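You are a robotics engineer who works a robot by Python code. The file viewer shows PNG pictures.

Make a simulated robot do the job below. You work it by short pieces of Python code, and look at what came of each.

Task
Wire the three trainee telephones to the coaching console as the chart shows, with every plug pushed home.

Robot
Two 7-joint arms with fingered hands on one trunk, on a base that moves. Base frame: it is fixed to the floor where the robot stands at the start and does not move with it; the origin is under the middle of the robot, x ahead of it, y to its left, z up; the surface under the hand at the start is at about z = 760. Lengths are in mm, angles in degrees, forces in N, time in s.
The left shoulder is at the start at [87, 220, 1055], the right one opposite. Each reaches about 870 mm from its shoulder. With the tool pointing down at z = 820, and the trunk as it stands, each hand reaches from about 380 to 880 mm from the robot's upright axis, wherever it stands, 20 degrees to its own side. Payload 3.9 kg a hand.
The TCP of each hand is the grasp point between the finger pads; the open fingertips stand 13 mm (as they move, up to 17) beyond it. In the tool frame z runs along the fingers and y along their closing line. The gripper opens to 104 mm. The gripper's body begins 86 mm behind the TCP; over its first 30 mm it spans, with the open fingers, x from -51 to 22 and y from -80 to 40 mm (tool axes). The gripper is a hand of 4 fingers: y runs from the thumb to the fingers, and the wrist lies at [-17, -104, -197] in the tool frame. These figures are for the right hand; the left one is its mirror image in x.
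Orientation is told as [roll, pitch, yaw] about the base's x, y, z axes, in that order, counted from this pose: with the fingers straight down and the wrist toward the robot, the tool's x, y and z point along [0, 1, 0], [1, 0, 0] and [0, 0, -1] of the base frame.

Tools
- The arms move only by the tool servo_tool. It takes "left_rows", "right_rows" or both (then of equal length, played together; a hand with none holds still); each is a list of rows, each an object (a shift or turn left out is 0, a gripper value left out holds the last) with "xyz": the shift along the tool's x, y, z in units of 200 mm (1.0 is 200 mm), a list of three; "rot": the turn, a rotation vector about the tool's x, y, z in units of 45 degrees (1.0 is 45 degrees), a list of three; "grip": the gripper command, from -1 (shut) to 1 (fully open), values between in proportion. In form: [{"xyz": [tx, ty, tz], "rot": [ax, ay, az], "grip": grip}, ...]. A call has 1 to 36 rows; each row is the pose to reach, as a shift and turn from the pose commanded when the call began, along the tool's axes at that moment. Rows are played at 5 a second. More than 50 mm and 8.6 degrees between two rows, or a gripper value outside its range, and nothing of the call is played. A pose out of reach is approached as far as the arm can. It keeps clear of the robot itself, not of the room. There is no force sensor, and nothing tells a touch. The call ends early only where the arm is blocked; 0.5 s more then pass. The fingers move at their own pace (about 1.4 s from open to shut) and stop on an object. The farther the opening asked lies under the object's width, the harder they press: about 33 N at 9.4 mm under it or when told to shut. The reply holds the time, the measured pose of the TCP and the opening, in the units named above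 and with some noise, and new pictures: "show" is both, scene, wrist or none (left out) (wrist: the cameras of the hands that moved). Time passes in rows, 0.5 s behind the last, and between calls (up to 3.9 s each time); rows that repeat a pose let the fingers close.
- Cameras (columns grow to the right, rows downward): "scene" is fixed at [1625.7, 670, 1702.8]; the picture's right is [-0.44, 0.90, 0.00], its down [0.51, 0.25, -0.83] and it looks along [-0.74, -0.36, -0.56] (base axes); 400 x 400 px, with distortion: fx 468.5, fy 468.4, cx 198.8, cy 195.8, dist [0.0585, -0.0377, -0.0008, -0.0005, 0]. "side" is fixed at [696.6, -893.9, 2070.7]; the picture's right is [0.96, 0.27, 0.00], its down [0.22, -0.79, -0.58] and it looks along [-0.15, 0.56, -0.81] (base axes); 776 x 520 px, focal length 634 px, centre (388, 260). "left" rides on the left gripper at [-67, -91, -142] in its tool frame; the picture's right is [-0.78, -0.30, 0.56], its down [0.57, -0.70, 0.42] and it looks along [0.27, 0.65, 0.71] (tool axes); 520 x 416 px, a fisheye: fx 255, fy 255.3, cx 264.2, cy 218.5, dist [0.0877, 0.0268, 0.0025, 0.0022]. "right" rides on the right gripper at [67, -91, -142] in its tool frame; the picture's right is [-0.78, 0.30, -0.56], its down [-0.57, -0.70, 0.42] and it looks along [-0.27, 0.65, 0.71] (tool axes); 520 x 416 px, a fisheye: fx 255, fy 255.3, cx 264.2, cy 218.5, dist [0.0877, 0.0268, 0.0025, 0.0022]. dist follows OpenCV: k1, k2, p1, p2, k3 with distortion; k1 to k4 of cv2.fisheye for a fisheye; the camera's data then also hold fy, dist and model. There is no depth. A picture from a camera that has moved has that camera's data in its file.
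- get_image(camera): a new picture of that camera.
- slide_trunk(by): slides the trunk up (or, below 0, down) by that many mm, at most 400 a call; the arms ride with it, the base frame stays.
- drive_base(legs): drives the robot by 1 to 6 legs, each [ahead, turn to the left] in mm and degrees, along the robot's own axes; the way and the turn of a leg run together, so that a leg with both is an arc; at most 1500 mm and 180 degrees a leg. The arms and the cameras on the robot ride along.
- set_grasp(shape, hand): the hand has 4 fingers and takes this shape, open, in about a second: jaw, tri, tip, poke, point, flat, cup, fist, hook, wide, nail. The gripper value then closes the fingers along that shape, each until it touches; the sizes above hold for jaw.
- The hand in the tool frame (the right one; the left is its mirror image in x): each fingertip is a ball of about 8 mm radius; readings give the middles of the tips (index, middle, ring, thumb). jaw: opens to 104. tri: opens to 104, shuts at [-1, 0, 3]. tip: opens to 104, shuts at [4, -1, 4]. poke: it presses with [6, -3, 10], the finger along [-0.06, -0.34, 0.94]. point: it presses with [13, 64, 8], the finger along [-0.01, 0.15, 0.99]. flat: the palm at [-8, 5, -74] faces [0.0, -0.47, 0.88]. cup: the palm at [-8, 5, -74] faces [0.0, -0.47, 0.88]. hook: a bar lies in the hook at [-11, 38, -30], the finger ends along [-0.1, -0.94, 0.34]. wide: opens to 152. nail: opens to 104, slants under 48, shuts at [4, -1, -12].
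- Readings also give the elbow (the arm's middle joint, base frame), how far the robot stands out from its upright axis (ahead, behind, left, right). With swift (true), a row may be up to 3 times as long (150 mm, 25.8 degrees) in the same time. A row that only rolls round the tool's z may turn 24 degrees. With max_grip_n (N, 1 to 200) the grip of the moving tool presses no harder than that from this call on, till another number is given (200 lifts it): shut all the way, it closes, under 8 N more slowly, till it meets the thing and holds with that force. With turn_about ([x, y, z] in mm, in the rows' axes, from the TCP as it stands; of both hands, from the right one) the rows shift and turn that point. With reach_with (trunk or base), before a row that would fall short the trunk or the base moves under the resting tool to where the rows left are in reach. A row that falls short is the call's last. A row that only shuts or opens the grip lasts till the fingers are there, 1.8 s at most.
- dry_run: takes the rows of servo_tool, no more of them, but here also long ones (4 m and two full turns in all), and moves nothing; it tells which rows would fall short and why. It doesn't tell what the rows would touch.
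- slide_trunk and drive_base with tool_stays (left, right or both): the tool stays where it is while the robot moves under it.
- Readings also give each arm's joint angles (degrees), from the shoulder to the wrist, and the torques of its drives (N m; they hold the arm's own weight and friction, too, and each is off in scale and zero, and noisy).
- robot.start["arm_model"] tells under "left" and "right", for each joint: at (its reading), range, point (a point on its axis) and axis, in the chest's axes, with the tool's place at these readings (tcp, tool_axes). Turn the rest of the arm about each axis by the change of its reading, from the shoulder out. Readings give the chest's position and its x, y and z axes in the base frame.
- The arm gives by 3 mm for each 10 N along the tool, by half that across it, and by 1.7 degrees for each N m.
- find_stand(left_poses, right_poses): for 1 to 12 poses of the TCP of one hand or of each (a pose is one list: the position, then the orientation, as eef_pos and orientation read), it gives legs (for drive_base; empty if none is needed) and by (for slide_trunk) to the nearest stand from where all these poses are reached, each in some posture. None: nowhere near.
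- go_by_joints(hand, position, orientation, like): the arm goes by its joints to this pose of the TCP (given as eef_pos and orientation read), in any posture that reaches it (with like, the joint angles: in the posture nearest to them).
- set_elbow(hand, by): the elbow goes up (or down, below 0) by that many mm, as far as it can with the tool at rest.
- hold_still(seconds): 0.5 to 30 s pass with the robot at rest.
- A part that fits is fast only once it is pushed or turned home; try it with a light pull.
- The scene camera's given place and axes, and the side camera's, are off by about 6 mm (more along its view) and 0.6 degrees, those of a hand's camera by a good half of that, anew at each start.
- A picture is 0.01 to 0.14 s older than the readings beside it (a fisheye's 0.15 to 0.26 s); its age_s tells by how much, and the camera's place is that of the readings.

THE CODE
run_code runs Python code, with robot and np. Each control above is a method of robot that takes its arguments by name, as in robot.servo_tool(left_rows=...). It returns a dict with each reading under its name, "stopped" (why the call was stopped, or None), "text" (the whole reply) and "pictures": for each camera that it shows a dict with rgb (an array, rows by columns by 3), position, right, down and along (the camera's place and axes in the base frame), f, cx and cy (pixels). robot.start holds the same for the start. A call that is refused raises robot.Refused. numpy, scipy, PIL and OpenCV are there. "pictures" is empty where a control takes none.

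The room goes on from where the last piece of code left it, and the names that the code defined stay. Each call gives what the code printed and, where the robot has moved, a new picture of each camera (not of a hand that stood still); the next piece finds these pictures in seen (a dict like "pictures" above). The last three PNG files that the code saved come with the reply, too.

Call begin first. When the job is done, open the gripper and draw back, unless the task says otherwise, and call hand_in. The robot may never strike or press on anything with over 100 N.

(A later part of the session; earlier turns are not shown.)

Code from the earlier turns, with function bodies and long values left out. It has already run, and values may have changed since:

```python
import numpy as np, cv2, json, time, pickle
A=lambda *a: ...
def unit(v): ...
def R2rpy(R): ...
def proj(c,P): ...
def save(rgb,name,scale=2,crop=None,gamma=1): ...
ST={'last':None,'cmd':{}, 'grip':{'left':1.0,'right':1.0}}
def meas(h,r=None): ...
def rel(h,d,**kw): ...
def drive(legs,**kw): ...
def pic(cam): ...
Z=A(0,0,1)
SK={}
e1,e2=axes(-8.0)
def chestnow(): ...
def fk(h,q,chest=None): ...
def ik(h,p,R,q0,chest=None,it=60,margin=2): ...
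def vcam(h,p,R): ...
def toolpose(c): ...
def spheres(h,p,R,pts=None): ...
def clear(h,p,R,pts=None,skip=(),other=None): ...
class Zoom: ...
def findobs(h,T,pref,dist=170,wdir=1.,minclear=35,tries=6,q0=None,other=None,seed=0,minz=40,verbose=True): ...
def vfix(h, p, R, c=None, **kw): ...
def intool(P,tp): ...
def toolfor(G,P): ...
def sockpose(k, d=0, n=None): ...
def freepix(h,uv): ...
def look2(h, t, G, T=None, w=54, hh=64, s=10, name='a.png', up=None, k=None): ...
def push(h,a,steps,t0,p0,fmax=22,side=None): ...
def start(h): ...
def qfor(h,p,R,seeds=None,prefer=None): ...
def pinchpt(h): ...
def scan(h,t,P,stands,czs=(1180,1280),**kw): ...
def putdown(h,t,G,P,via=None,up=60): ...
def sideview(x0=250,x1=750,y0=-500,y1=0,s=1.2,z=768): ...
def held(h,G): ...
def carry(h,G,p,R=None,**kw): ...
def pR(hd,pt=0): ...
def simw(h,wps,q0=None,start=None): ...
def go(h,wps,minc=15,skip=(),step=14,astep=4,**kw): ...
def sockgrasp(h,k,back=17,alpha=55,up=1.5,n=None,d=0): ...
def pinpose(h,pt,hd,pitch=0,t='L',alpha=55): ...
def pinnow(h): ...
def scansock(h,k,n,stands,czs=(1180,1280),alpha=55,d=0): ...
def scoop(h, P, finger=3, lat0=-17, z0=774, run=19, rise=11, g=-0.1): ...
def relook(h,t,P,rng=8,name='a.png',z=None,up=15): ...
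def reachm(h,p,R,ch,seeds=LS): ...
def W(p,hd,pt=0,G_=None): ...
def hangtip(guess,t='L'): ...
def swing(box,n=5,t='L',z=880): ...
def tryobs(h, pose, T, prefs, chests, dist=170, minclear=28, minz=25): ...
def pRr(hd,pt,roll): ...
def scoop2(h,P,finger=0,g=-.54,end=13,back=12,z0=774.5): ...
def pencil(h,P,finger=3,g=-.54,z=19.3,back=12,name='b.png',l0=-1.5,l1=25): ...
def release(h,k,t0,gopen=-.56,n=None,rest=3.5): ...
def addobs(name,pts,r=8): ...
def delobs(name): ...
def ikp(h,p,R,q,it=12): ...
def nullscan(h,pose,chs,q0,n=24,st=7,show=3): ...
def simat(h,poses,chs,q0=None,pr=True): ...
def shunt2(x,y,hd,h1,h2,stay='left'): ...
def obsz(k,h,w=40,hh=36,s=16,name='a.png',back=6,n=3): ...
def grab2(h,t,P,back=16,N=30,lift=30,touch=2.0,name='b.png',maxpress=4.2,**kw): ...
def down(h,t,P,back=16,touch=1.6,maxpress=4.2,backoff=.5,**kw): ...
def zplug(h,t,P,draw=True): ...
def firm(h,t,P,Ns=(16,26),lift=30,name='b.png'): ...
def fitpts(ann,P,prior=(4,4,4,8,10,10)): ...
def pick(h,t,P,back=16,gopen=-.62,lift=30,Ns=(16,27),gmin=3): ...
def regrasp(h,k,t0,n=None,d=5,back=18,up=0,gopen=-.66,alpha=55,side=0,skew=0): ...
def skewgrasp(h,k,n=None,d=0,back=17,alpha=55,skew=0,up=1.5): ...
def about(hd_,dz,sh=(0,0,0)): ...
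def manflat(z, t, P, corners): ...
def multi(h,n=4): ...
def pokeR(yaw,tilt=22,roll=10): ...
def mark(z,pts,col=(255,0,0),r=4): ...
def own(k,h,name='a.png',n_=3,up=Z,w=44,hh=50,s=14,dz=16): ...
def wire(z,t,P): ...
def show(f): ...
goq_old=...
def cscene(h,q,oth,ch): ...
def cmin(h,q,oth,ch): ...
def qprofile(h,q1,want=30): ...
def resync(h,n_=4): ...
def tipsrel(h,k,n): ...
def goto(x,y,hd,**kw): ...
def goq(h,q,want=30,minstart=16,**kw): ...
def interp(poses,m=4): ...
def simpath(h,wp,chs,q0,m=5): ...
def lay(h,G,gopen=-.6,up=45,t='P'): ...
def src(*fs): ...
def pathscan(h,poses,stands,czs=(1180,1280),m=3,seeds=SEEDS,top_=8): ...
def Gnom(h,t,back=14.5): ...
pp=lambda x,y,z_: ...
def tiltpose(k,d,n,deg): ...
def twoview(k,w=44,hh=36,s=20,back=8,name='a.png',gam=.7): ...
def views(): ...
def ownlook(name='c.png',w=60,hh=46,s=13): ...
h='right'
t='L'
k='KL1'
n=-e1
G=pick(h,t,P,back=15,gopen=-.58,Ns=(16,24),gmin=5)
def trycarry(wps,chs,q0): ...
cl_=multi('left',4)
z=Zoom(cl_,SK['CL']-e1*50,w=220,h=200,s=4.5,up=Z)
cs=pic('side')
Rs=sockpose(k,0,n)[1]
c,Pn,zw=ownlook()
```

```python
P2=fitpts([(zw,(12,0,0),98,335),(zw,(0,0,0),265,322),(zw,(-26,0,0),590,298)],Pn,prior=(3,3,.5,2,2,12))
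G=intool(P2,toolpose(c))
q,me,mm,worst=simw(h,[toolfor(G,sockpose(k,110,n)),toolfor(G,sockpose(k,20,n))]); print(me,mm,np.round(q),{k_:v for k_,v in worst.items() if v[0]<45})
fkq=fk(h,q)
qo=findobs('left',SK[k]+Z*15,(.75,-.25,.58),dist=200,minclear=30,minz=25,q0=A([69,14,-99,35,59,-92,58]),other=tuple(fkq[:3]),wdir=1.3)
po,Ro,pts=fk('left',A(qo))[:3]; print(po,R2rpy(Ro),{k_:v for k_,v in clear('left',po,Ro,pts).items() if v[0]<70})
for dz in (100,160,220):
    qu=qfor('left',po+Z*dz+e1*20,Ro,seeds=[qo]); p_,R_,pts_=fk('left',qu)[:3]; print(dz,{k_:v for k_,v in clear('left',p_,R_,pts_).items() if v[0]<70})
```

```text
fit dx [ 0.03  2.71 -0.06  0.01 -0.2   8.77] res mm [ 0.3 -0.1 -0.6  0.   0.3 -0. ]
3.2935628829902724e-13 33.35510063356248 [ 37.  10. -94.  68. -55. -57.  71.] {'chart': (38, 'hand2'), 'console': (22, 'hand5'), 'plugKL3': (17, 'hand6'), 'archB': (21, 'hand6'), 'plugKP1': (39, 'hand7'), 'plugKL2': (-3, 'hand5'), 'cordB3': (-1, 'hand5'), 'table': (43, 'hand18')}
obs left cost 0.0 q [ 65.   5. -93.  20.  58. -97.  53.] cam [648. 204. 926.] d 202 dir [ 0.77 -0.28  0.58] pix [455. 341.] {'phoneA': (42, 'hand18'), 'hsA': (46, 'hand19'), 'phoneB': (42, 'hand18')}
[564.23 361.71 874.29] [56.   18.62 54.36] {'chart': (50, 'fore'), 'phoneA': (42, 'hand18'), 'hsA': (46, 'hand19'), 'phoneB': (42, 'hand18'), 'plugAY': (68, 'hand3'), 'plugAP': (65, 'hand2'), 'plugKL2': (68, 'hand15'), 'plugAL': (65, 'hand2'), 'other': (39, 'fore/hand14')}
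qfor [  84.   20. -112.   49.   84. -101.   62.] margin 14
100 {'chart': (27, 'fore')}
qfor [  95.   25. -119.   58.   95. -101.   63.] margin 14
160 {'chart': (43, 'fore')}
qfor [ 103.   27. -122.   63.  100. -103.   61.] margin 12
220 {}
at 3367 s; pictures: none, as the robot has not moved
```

```python
for off in [Z*130-e2*70+e1*10, Z*160-e2*100, Z*200-e2*60, Z*110-e2*110]:
    try:
        qu=qfor('left',po+off,Ro,seeds=[qo]); p_,R_,pts_=fk('left',qu)[:3]
        q,me,mm,worst=simw('left',[(po+Z*40-e2*15,Ro),(po,Ro)],q0=qu,start=(p_,R_))
        print(off.round(),int(me),int(mm),np.round(q),{k_:v for k_,v in worst.items() if v[0]<55})
    except Exception as e: print(e)
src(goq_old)
```

```text
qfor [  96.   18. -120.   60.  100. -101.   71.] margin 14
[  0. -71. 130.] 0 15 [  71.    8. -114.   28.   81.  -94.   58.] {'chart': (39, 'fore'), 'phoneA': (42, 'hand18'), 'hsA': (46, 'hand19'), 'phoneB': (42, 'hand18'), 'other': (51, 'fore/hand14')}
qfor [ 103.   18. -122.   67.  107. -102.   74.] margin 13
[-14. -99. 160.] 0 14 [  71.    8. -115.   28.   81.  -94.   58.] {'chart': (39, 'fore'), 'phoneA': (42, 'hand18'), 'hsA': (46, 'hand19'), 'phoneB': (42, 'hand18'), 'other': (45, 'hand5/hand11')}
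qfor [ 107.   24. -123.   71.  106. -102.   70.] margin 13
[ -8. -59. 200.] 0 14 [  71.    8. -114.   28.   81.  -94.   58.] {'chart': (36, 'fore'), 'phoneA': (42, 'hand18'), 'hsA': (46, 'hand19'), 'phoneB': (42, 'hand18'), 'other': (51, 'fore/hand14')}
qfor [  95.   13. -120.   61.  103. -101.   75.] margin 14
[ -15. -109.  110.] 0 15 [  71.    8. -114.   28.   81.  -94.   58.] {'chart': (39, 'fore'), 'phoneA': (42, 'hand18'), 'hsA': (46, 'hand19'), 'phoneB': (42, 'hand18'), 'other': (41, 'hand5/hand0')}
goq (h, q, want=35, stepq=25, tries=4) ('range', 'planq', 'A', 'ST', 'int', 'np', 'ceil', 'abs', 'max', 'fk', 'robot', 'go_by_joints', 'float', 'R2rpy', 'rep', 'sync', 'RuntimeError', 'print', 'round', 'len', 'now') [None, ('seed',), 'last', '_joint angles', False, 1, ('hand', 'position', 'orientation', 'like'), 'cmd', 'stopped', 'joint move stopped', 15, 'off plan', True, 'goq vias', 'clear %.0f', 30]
at 3367 s; pictures: none, as the robot has not moved
```

```python
cands=[]
for pref in [(.6,.6,.5),(.85,.2,.5),(.7,-.45,.55)]:
    for sd in (0,1):
        qq=findobs('left',SK[k]+Z*15,pref,dist=210,minclear=48,minz=40,other=tuple(fkq[:3]),wdir=1.3,seed=sd,tries=8)
        p_,R_,pts_=fk('left',A(qq))[:3]; print('   tcp',p_.round(),R2rpy(R_).round(),'elbow',pts_[3].round()); cands.append(qq)
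```

```text
obs left cost 19.0 q [ 24.  25. -38. 103. -11. -98.  49.] cam [ 523.  170. 1082.] d 289 dir [ 0.1  -0.31  0.94] pix [442. 348.] {}
   tcp [563. 318. 976.] [21. -4. 25.] elbow [ 190.  379. 1057.]
obs left cost 19.0 q [ 24.  25. -38. 103. -11. -98.  49.] cam [ 523.  170. 1082.] d 289 dir [ 0.1  -0.31  0.94] pix [442. 348.] {}
   tcp [563. 318. 976.] [21. -4. 25.] elbow [ 190.  379. 1057.]
obs left cost 13.7 q [ 44.   2. -28.  61.  10. -98.   8.] cam [ 582.  113. 1059.] d 303 dir [ 0.29 -0.49  0.82] pix [364. 318.] {}
   tcp [602. 223. 910.] [18. 35. -6.] elbow [ 286.  267. 1101.]
obs left cost 13.7 q [ 44.   2. -28.  61.  10. -98.   8.] cam [ 582.  113. 1059.] d 303 dir [ 0.29 -0.49  0.82] pix [364. 318.] {}
   tcp [602. 223. 910.] [18. 35. -6.] elbow [ 286.  267. 1101.]
obs left cost 1.7 q [ 41.  13. -51.  59.  -6. -99.  40.] cam [587. 149. 949.] d 201 dir [ 0.47 -0.55  0.69] pix [456. 346.] {}
   tcp [593. 324. 886.] [48. 11. 26.] elbow [ 271.  313. 1091.]
obs left cost 1.7 q [ 41.  13. -51.  59.  -6. -99.  40.] cam [587. 149. 949.] d 201 dir [ 0.47 -0.55  0.69] pix [456. 346.] {}
   tcp [593. 324. 886.] [48. 11. 26.] elbow [ 271.  313. 1091.]
at 3367 s; pictures: none, as the robot has not moved
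```

```python
qo=cands[-1]; po,Ro,pts=fk('left',A(qo))[:3]
qu=qfor('left',po+Z*170+e1*30,Ro,seeds=[qo]); p_,R_,pts_=fk('left',qu)[:3]
print({k_:v for k_,v in clear('left',p_,R_,pts_).items() if v[0]<80})
q,me,mm,worst=simw('left',[(po+Z*60+e1*25,Ro),(po,Ro)],q0=qu,start=(p_,R_)); print(int(me),int(mm),np.round(q),{k_:v for k_,v in worst.items() if v[0]<55})
q,me,mm,worst=simw(h,[toolfor(G,sockpose(k,70,n))]); print(int(me),int(mm),np.round(q),{k_:v for k_,v in worst.items() if v[0]<55})
```

```text
qfor [  48.    1.  -22.   64.  -30. -108.   14.] margin 7
{'other': (8, 'fore/hand17')}
0 10 [ 36.   2. -32.  55. -27. -94.  31.] {'phoneA': (53, 'hand4'), 'hsA': (51, 'hand4'), 'other': (-29, 'fore/hand15')}
0 37 [ 41.  14. -95.  80. -47. -61.  64.] {'chart': (38, 'hand1'), 'plugKL3': (17, 'hand6'), 'archB': (32, 'hand5'), 'plugKP1': (39, 'hand7'), 'plugKL2': (10, 'hand5'), 'cordB3': (3, 'hand5')}
at 3367 s; pictures: none, as the robot has not moved
```

```python
go(h,[toolfor(G,sockpose(k,62,n))],step=8,astep=2.5,skip=('cordB3','plugKL2'))
ot=spheres('right',*fk('right',A(ST['last']['right_joint angles']))[:3]); ch=chestnow()
print('goal',cscene('left',A(qo),ot,ch))
for off in (Z*120+e1*20,Z*170+e1*10):
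  for sd in ([55,20,-65,75,10,-100,45],[70,25,-85,75,40,-100,50],[85,25,-100,70,70,-100,55]):
    q,e,m,pts_=ik('left',po+off,Ro,A(sd),None,it=40)
    q2,me,mm,worst=simw('left',[(po,Ro)],q0=q,start=(po+off,Ro))
    print(off.round(),int(e),int(m),np.round(q),'->',int(mm),np.round(q2),{k_:v for k_,v in worst.items() if v[0]<50})
```

```text
sim right err 0 margin 37 [ 41.  14. -95.  79. -48. -61.  65.] {'plugKL3': (17, 'hand6'), 'archB': (27, 'hand5'), 'plugKL2': (2, 'hand5'), 'cordB3': (-1, 'hand5')}
right t 3368.6 pos [488.2 260.2 877. ] rpy [-52.8 -22.6  74.5] gap 7.7 err [-0.34  0.5   0.86] [-0.07 -0.05  0.22] 
   q [ 44.1  13.8 -98.1  78.8 -45.3 -62.5  66.9] elbow [ 340.8 -159.  1085.8] stopped None
goal 43.282393223262105
[ 20.  -3. 120.] 0 8 [  69.   33.  -80.   78.   39. -106.   55.] -> 12 [  72.   27. -104.   71.   50.  -90.   69.] {'chart': (21, 'fore')}
[ 20.  -3. 120.] 0 21 [  88.   34. -106.   82.   62.  -94.   66.] -> 23 [  78.   26. -112.   72.   57.  -86.   72.] {'chart': (31, 'fore')}
[ 20.  -3. 120.] 0 24 [  92.   33. -112.   82.   67.  -90.   68.] -> 25 [  78.   26. -113.   72.   58.  -86.   73.] {'chart': (33, 'fore')}
[ 10.  -1. 170.] 0 11 [  84.   40.  -94.   88.   56. -104.   62.] -> 16 [  78.   26. -112.   72.   57.  -86.   72.] {'chart': (28, 'fore')}
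[ 10.  -1. 170.] 0 21 [  97.   39. -110.   89.   69.  -94.   67.] -> 23 [  79.   26. -113.   72.   59.  -86.   73.] {'chart': (32, 'fore')}
[ 10.  -1. 170.] 0 23 [ 100.   38. -114.   89.   72.  -91.   68.] -> 25 [  79.   26. -114.   72.   59.  -85.   73.] {'chart': (32, 'fore')}
at 3369 s; pictures: scene, right, side
```

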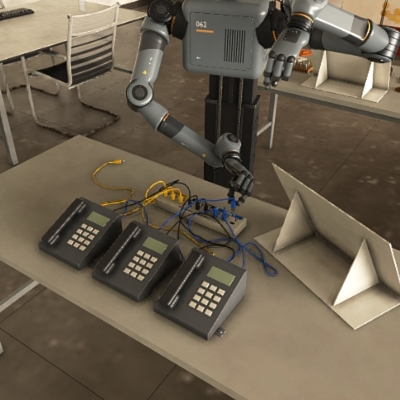

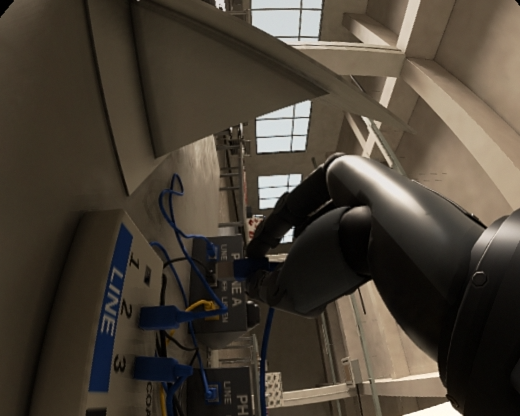

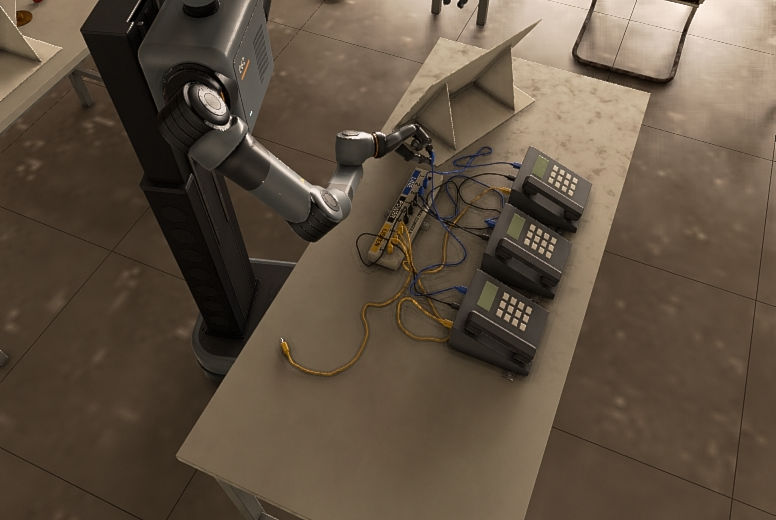

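```python
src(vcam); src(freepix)
for dd in (-e2*25+e1*8,-e2*40+e1*10+Z*8):
    p2=po+dd
    q,e,m,pts_=ik('left',p2+Z*150,Ro,A([92,33,-112,82,67,-90,68]),None,it=40)
    q2,me,mm,worst=simw('left',[(p2,Ro)],q0=q,start=(p2+Z*150,Ro))
    vc=vcam('left',p2,Ro); px=proj(vc,SK[k]+Z*12)
    print(dd.round(),int(m),np.round(q),'->',int(mm),np.round(q2),{k_:v for k_,v in worst.items() if v[0]<60},px,vc['position'],unit(vc['position']-SK[k]))
```

```text
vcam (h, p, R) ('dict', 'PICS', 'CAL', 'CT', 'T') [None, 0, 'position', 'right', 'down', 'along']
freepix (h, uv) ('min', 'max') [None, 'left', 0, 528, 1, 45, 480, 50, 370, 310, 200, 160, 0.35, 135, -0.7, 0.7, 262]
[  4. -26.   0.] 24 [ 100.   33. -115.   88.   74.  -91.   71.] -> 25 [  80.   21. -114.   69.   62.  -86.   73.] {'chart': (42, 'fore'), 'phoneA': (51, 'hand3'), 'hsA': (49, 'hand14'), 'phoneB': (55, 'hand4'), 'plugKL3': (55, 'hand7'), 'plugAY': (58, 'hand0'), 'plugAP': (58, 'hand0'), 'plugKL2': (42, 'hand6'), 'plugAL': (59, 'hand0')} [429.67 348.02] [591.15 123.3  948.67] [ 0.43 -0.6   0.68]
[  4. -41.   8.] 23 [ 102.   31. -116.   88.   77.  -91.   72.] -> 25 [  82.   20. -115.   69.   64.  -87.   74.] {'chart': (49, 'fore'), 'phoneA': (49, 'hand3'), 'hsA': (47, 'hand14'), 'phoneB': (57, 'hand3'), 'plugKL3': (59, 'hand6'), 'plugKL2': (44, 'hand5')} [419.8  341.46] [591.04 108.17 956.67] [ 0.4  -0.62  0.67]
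at 3369 s; pictures: none, as the robot has not moved
```

```python
p2=po-e2*35+e1*9+Z*5
q,e,m,pts_=ik('left',p2+Z*190,Ro,A([100,33,-115,88,74,-91,71]),None,it=40); print(q,e,m)
goq('left',q)
go('left',[(p2+Z*80,Ro)],step=14,minc=28)
go('left',[(p2,Ro)],step=12,minc=28)
```

```text
[ 107.21   33.71 -116.41   90.26   79.92  -91.39   69.82] 6.257746795384117e-14 23.608873256923104
goq guard start 71 goal 53 worst 36 z 1271/1081 min 1050
goq vias 0 clear 30
left t 3375.4 pos [ 596.5  287.4 1082.2] rpy [48.1 11.4 25.6] gap 16.2 err [0.4  0.7  0.39] [-0.14  0.03  0.05] 
   q [ 104.9   34.7 -113.3   90.2   77.5  -93.7   69.3] elbow [ 342.8  341.5 1396.3] stopped None
left clear {}
sim left err 0 margin 24 [  93.   27. -116.   82.   71.  -88.   74.] {}
left t 3377.6 pos [597.7 289.2 970.7] rpy [48.3 11.6 25.5] gap 16.2 err [ 0.98  0.7  -0.37] [-0.06  0.28 -0.1 ] 
   q [  94.1   26.9 -117.5   81.7   72.   -87.7   73.9] elbow [ 364.3  322.5 1326.4] stopped None
sim left err 0 margin 28 [  81.   21. -115.   69.   63.  -86.   73.] {}
left t 3379.3 pos [596.  287.5 889.5] rpy [48.3 11.4 25.7] gap 16.2 err [-0.72 -1.   -1.57] [0.03 0.1  0.1 ] 
   q [  84.4   18.6 -120.3   69.    68.5  -83.    74.9] elbow [ 363.9  300.6 1266.5] stopped None
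at 3379 s; pictures: scene, left, side
```

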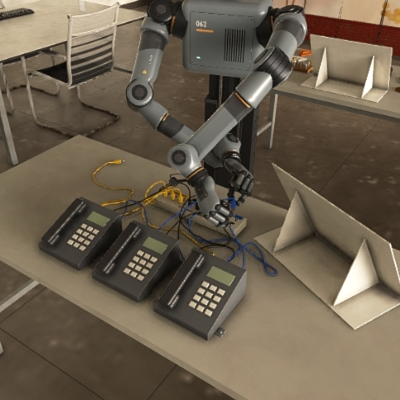

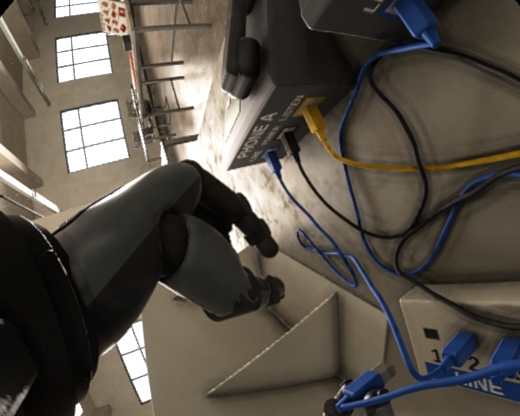

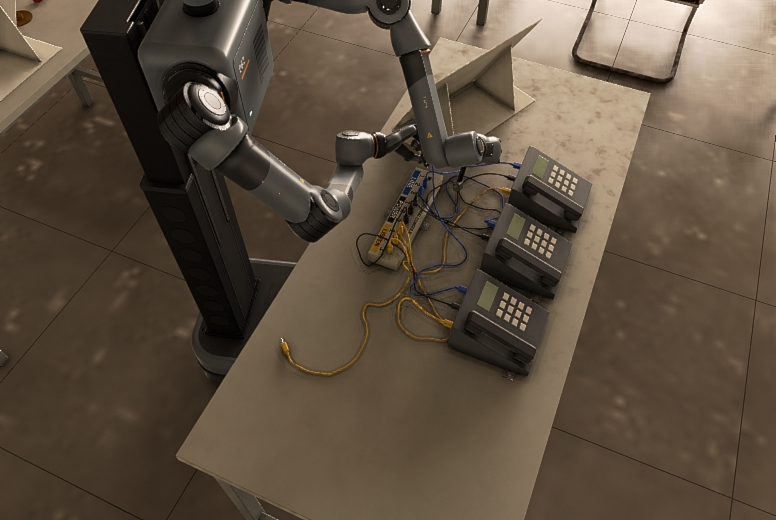

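```python
out=look2(h,t,G,w=54,hh=64,s=12,up=Z); zo,zw,P,tp=out
```

```text
loc right ['KL1'] shift [0.18 0.59 0.96] [0.03 0.05 0.  ] rms 0.01
loc left ['KL1'] shift [-0.08  0.21  0.25] [-0.01 -0.02  0.02] rms 0.00
pred left {'tip': [324.0, 568.0], 'base': [324.0, 447.0], 'rear': [323.0, 160.0], 'boot': [323.0, 39.0]}
pred right {'tip': [322.0, 598.0], 'base': [323.0, 455.0], 'rear': [325.0, 142.0], 'boot': [326.0, 20.0]}
at 3380 s; pictures: scene, side, a.png
```

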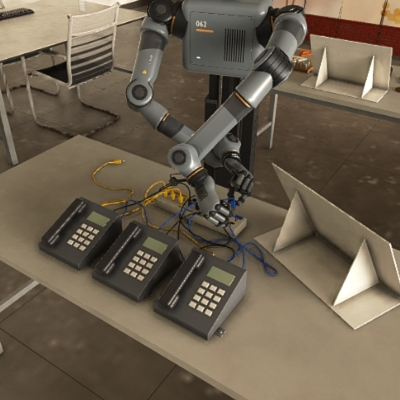

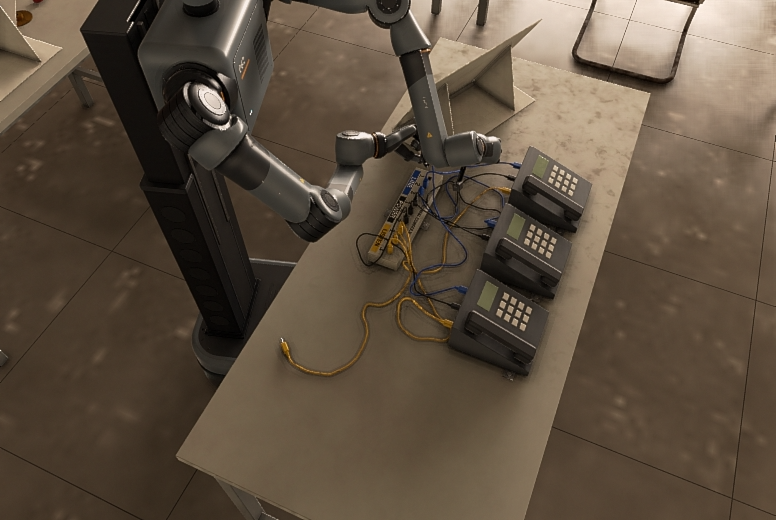

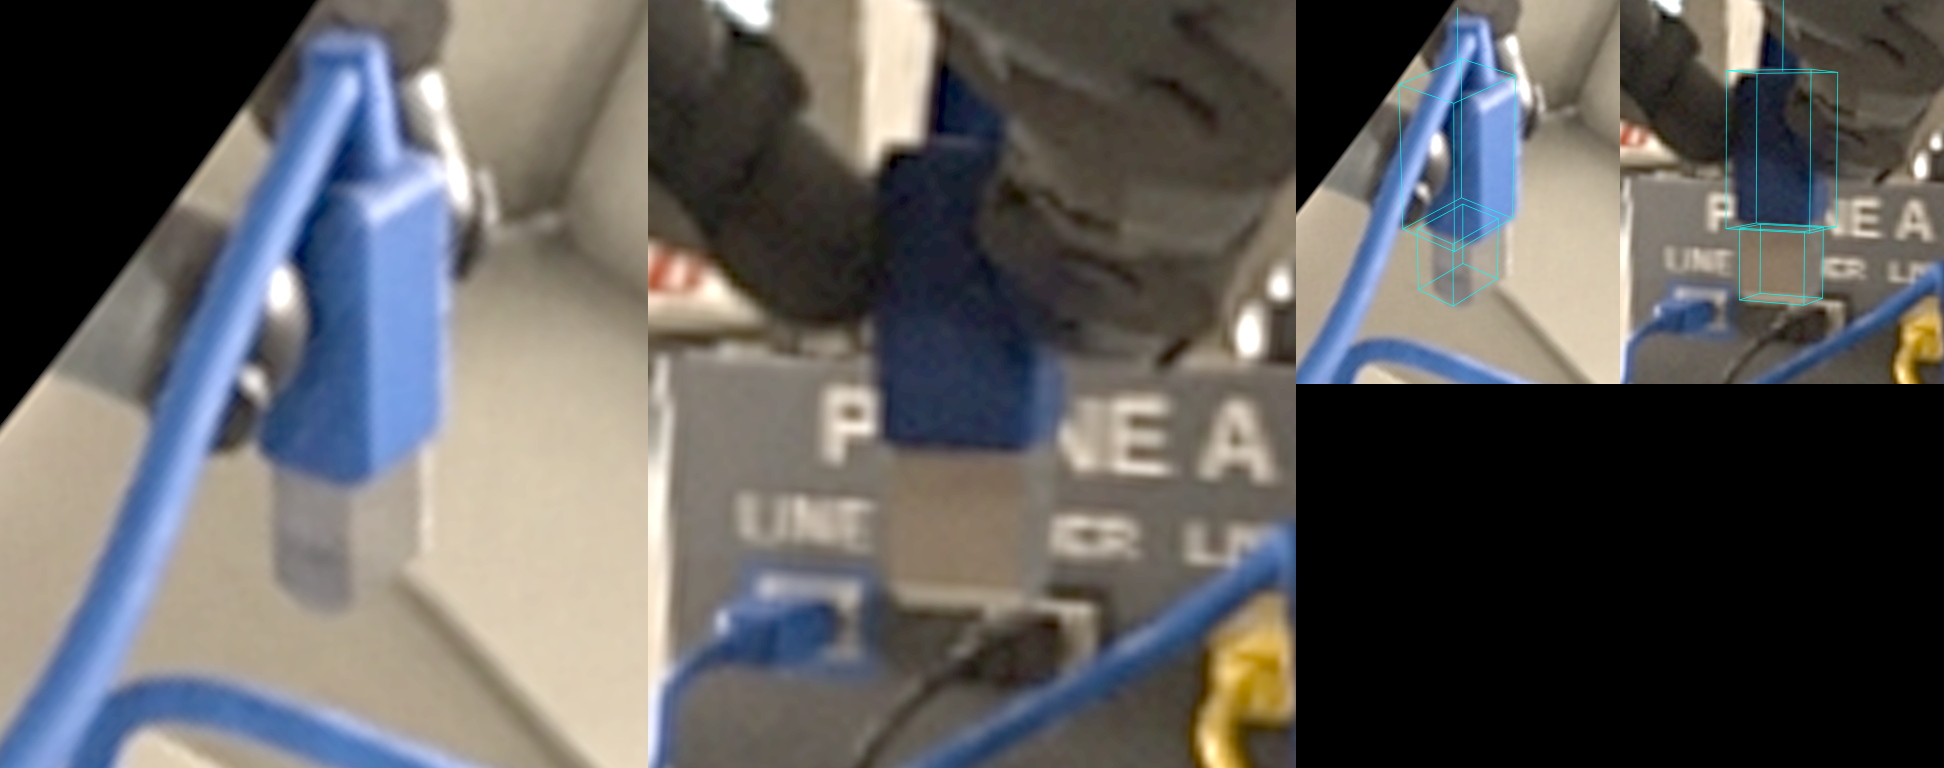

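```python
w_,h_=6.6,5.1
ann=[(zo,(0,w_-.6,-h_+.6),362,487),(zo,(-26,w_-.6,-h_+.6),368,205),(zo,(0,-w_+.3,-h_+.3),442,432),(zo,(-26,-w_+.3,-h_+.3),442,168),(zo,(0,w_-.3,h_-.3),262,455),
(zo,(12,5.5,-3.8),345,612),(zo,(12,5.5,3.8),275,578),(zo,(12,-5.5,-3.8),432,555),
(zw,(0,-w_,h_),234,448),(zw,(0,w_-.4,h_),385,448),(zw,(0,w_,-h_),414,442),(zw,(-26,-w_,h_),232,148),(zw,(12,-5.5,3.8),240,598),(zw,(12,5.5,3.8),372,595),(zw,(12,5.5,-3.8),402,595)]
P2=fitpts(ann,P); G=intool(P2,tp)
pt_,Rt_=toolfor(G,sockpose(k,40,n))
go(h,[(pt_,Rt_)],step=6,astep=2,skip=('cordB3','plugKL2','plugKL3'))
vfix(h,pt_,Rt_)
out=look2(h,t,G,T=SK[k]+Z*32,w=66,hh=90,s=10,up=Z); zo,zw,P,tp=out
print(zo.px(SK[k]),zw.px(SK[k]))
```

```text
fit dx [-0.26 -0.94 -2.42 -6.04 -1.32  0.08] res mm [-0.5  0.6 -0.3 -0.4 -0.1  0.4  1.  -1.3  0.   0.6  0.4  0.   0.1  0.4 -0.9  0.1 -0.3  0.2 -0.6  0.7  0.2  0.5  0.2 -0.9  0.5 -0.5 -0.   0.4 -0.4 -0.6]
sim right err 0 margin 31 [ 39.   8. -97.  70. -48. -67.  68.] {'plugKL3': (18, 'hand6'), 'archB': (23, 'hand6'), 'plugKL2': (-3, 'hand5'), 'cordB3': (3, 'hand5')}
right t 3381.6 pos [485.3 261.1 856.8] rpy [-54.1 -23.2  68.7] gap 7.6 err [-0.22  1.21  3.09] [ 0.22 -0.07 -0.05] 
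   q [ 40.6   7.6 -98.2  70.2 -46.8 -67.5  68.8] elbow [ 315.4 -135.9 1070. ] stopped None
vfix d [ 0.56 -0.13 -2.8 ] [-0.23  0.03  0.01]
no sockets seen
loc left ['KL1'] shift [-0.01  0.19  0.18] [-0.   -0.02  0.01] rms 0.00
pred left {'tip': [329.0, 484.0], 'base': [329.0, 386.0], 'rear': [328.0, 148.0], 'boot': [328.0, 47.0]}
pred right {'tip': [335.0, 488.0], 'base': [335.0, 369.0], 'rear': [336.0, 104.0], 'boot': [337.0, -0.0]}
[329.5  688.53] [329.5  761.48]
at 3384 s; pictures: scene, right, side, a.png
```

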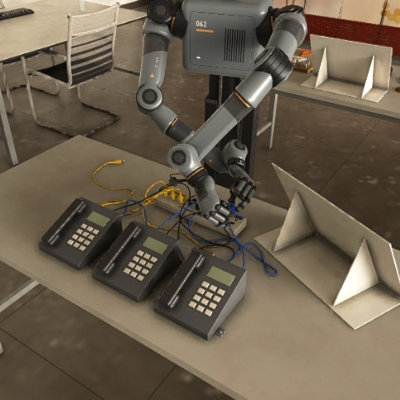

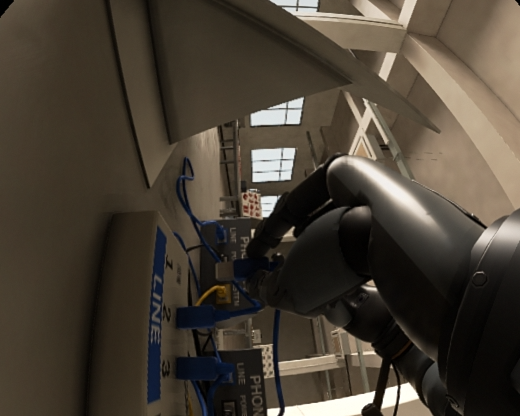

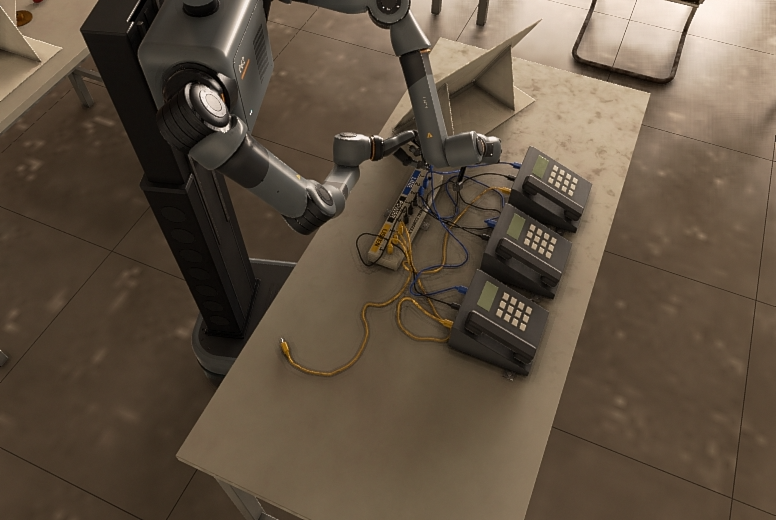

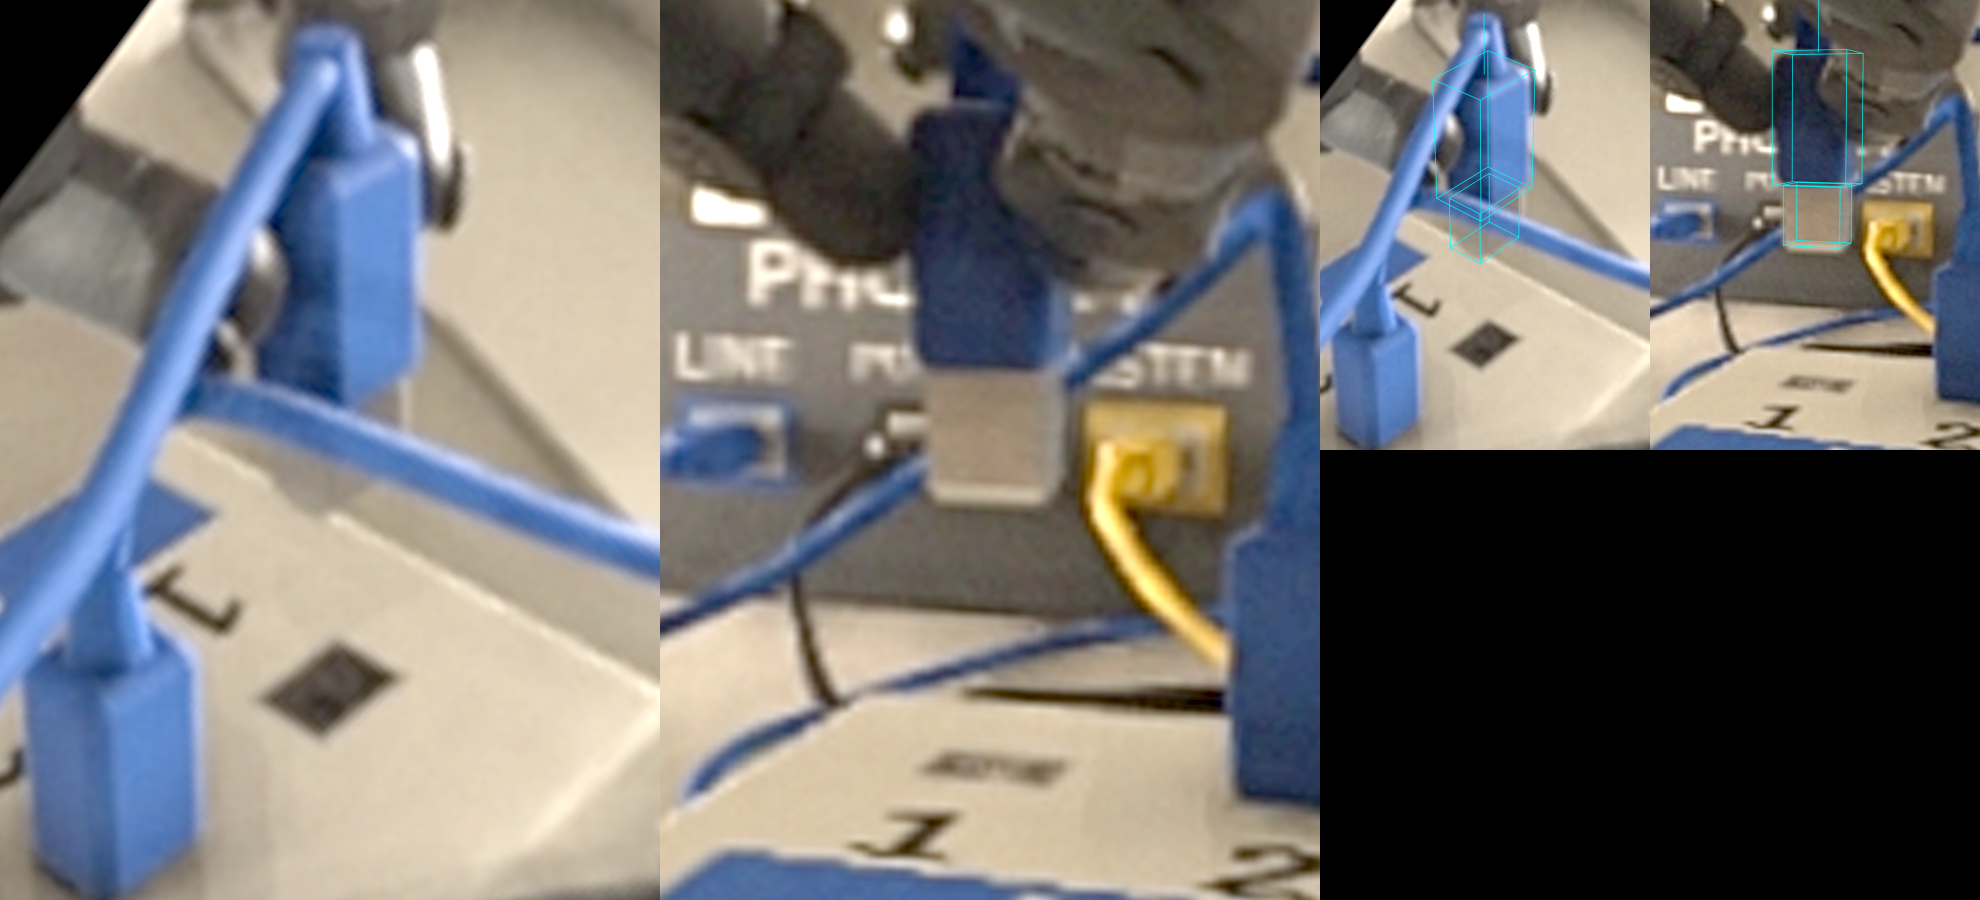

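```python
t0,p0=start(h)
push(h,-Z,[4,4,4,4,4],t0,p0,fmax=4)
zs=twoview(k,w=60,hh=56,s=15,back=16)
```

```text
cmd 4.0 meas 4.8 side [-0.6  0.8  0. ] F [-1. -1.  0.] gap 8.8
cmd 8.0 meas 8.9 side [-1.6  0.   0. ] F [0. 0. 0.] gap 8.7
cmd 12.0 meas 12.8 side [ 0.3 -0.4  0. ] F [1. 0. 0.] gap 8.9
cmd 16.0 meas 17.6 side [0.8 0.7 0. ] F [ 0. -0.  0.] gap 8.9
cmd 20.0 meas 21.6 side [1.6 0.8 0. ] F [1. 0. 0.] gap 8.1
sock [449. 657.] 10 out [450. 509.] ey [-0.08 -0.01 -1.  ] ex [ 0.18 -0.98  0.  ]
sock [450. 598.] 10 out [450. 488.] ey [ 0.35 -0.53 -0.78] ex [ 0.83  0.55 -0.  ]
at 3390 s; pictures: scene, right, side, a.png
```

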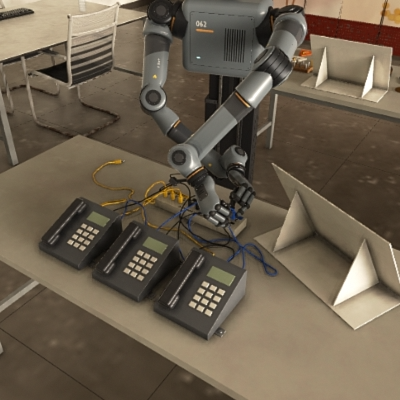

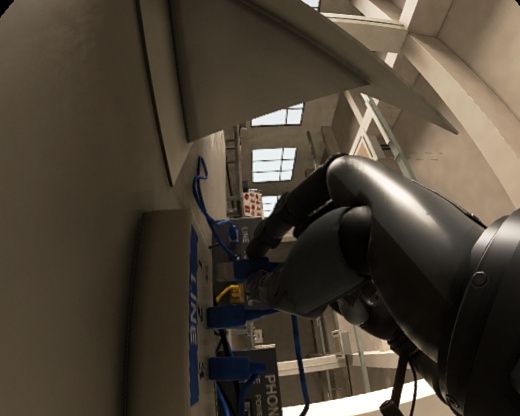

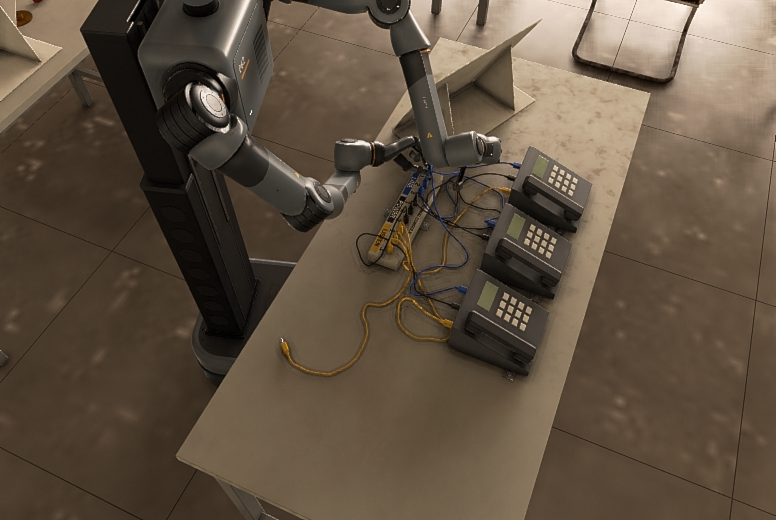

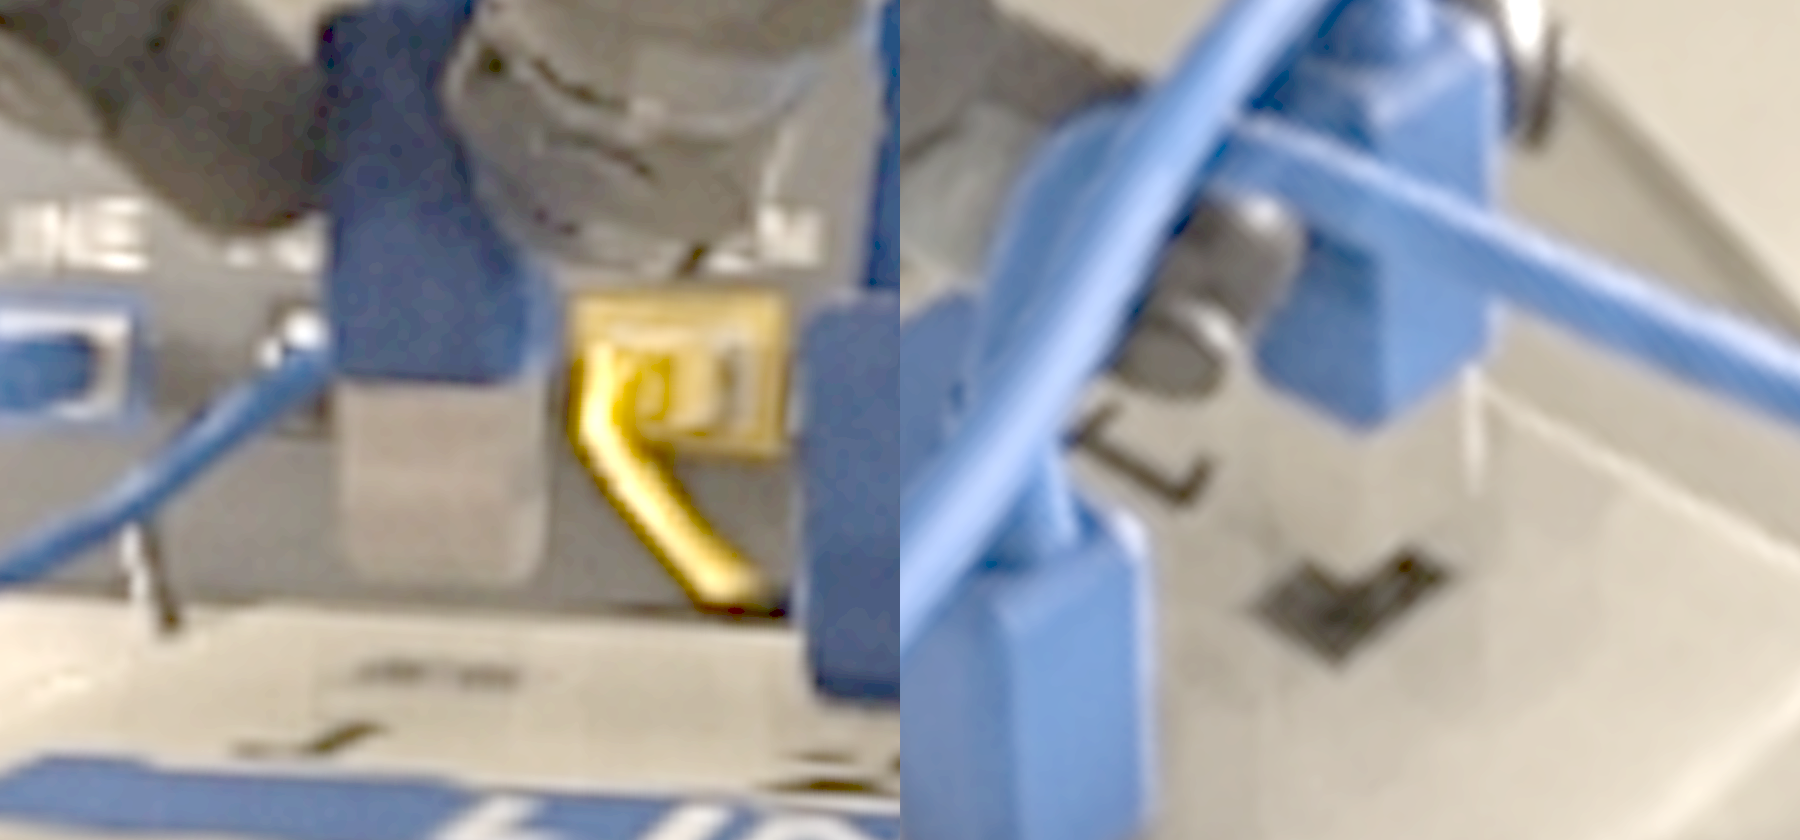

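```python
rel(h,A([-1.05,-.35,-2.5]),quiet=True,hold=2,step=1.5)
zs=twoview(k,w=44,hh=40,s=20,back=10,name='b.png')
t0,p0=start(h)
push(h,-Z,[1.5,1.5,1.5,1.5,1.5],t0,p0,fmax=5)
zs=twoview(k,w=44,hh=44,s=20,back=14)
```

```text
sock [440. 597.] 10 out [440. 399.] ey [-0.1  -0.02 -0.99] ex [ 0.18 -0.98  0.  ]
sock [439. 548.] 10 out [440. 400.] ey [ 0.36 -0.54 -0.76] ex [ 0.83  0.55 -0.  ]
cmd 1.5 meas 1.7 side [-0.7 -0.6  0. ] F [-0. -0. -0.] gap 8.1
cmd 3.0 meas 2.3 side [-1.9 -0.5  0. ] F [ 0. -0. -0.] gap 8.1
cmd 4.5 meas 4.5 side [ 0.1 -0.9  0. ] F [ 1. -0. -0.] gap 8.1
cmd 6.0 meas 5.1 side [-0.1 -1.3  0. ] F [0. 0. 1.] gap 8.1
cmd 7.5 meas 7.2 side [-1.6 -1.9  0. ] F [-1. -0.  2.] gap 8.1
sock [439. 718.] 10 out [440. 519.] ey [-0.05 -0.01 -1.  ] ex [ 0.18 -0.98  0.  ]
sock [439. 648.] 10 out [440. 501.] ey [ 0.35 -0.53 -0.77] ex [ 0.83  0.55 -0.  ]
at 3396 s; pictures: scene, right, side, b.png, a.png
```

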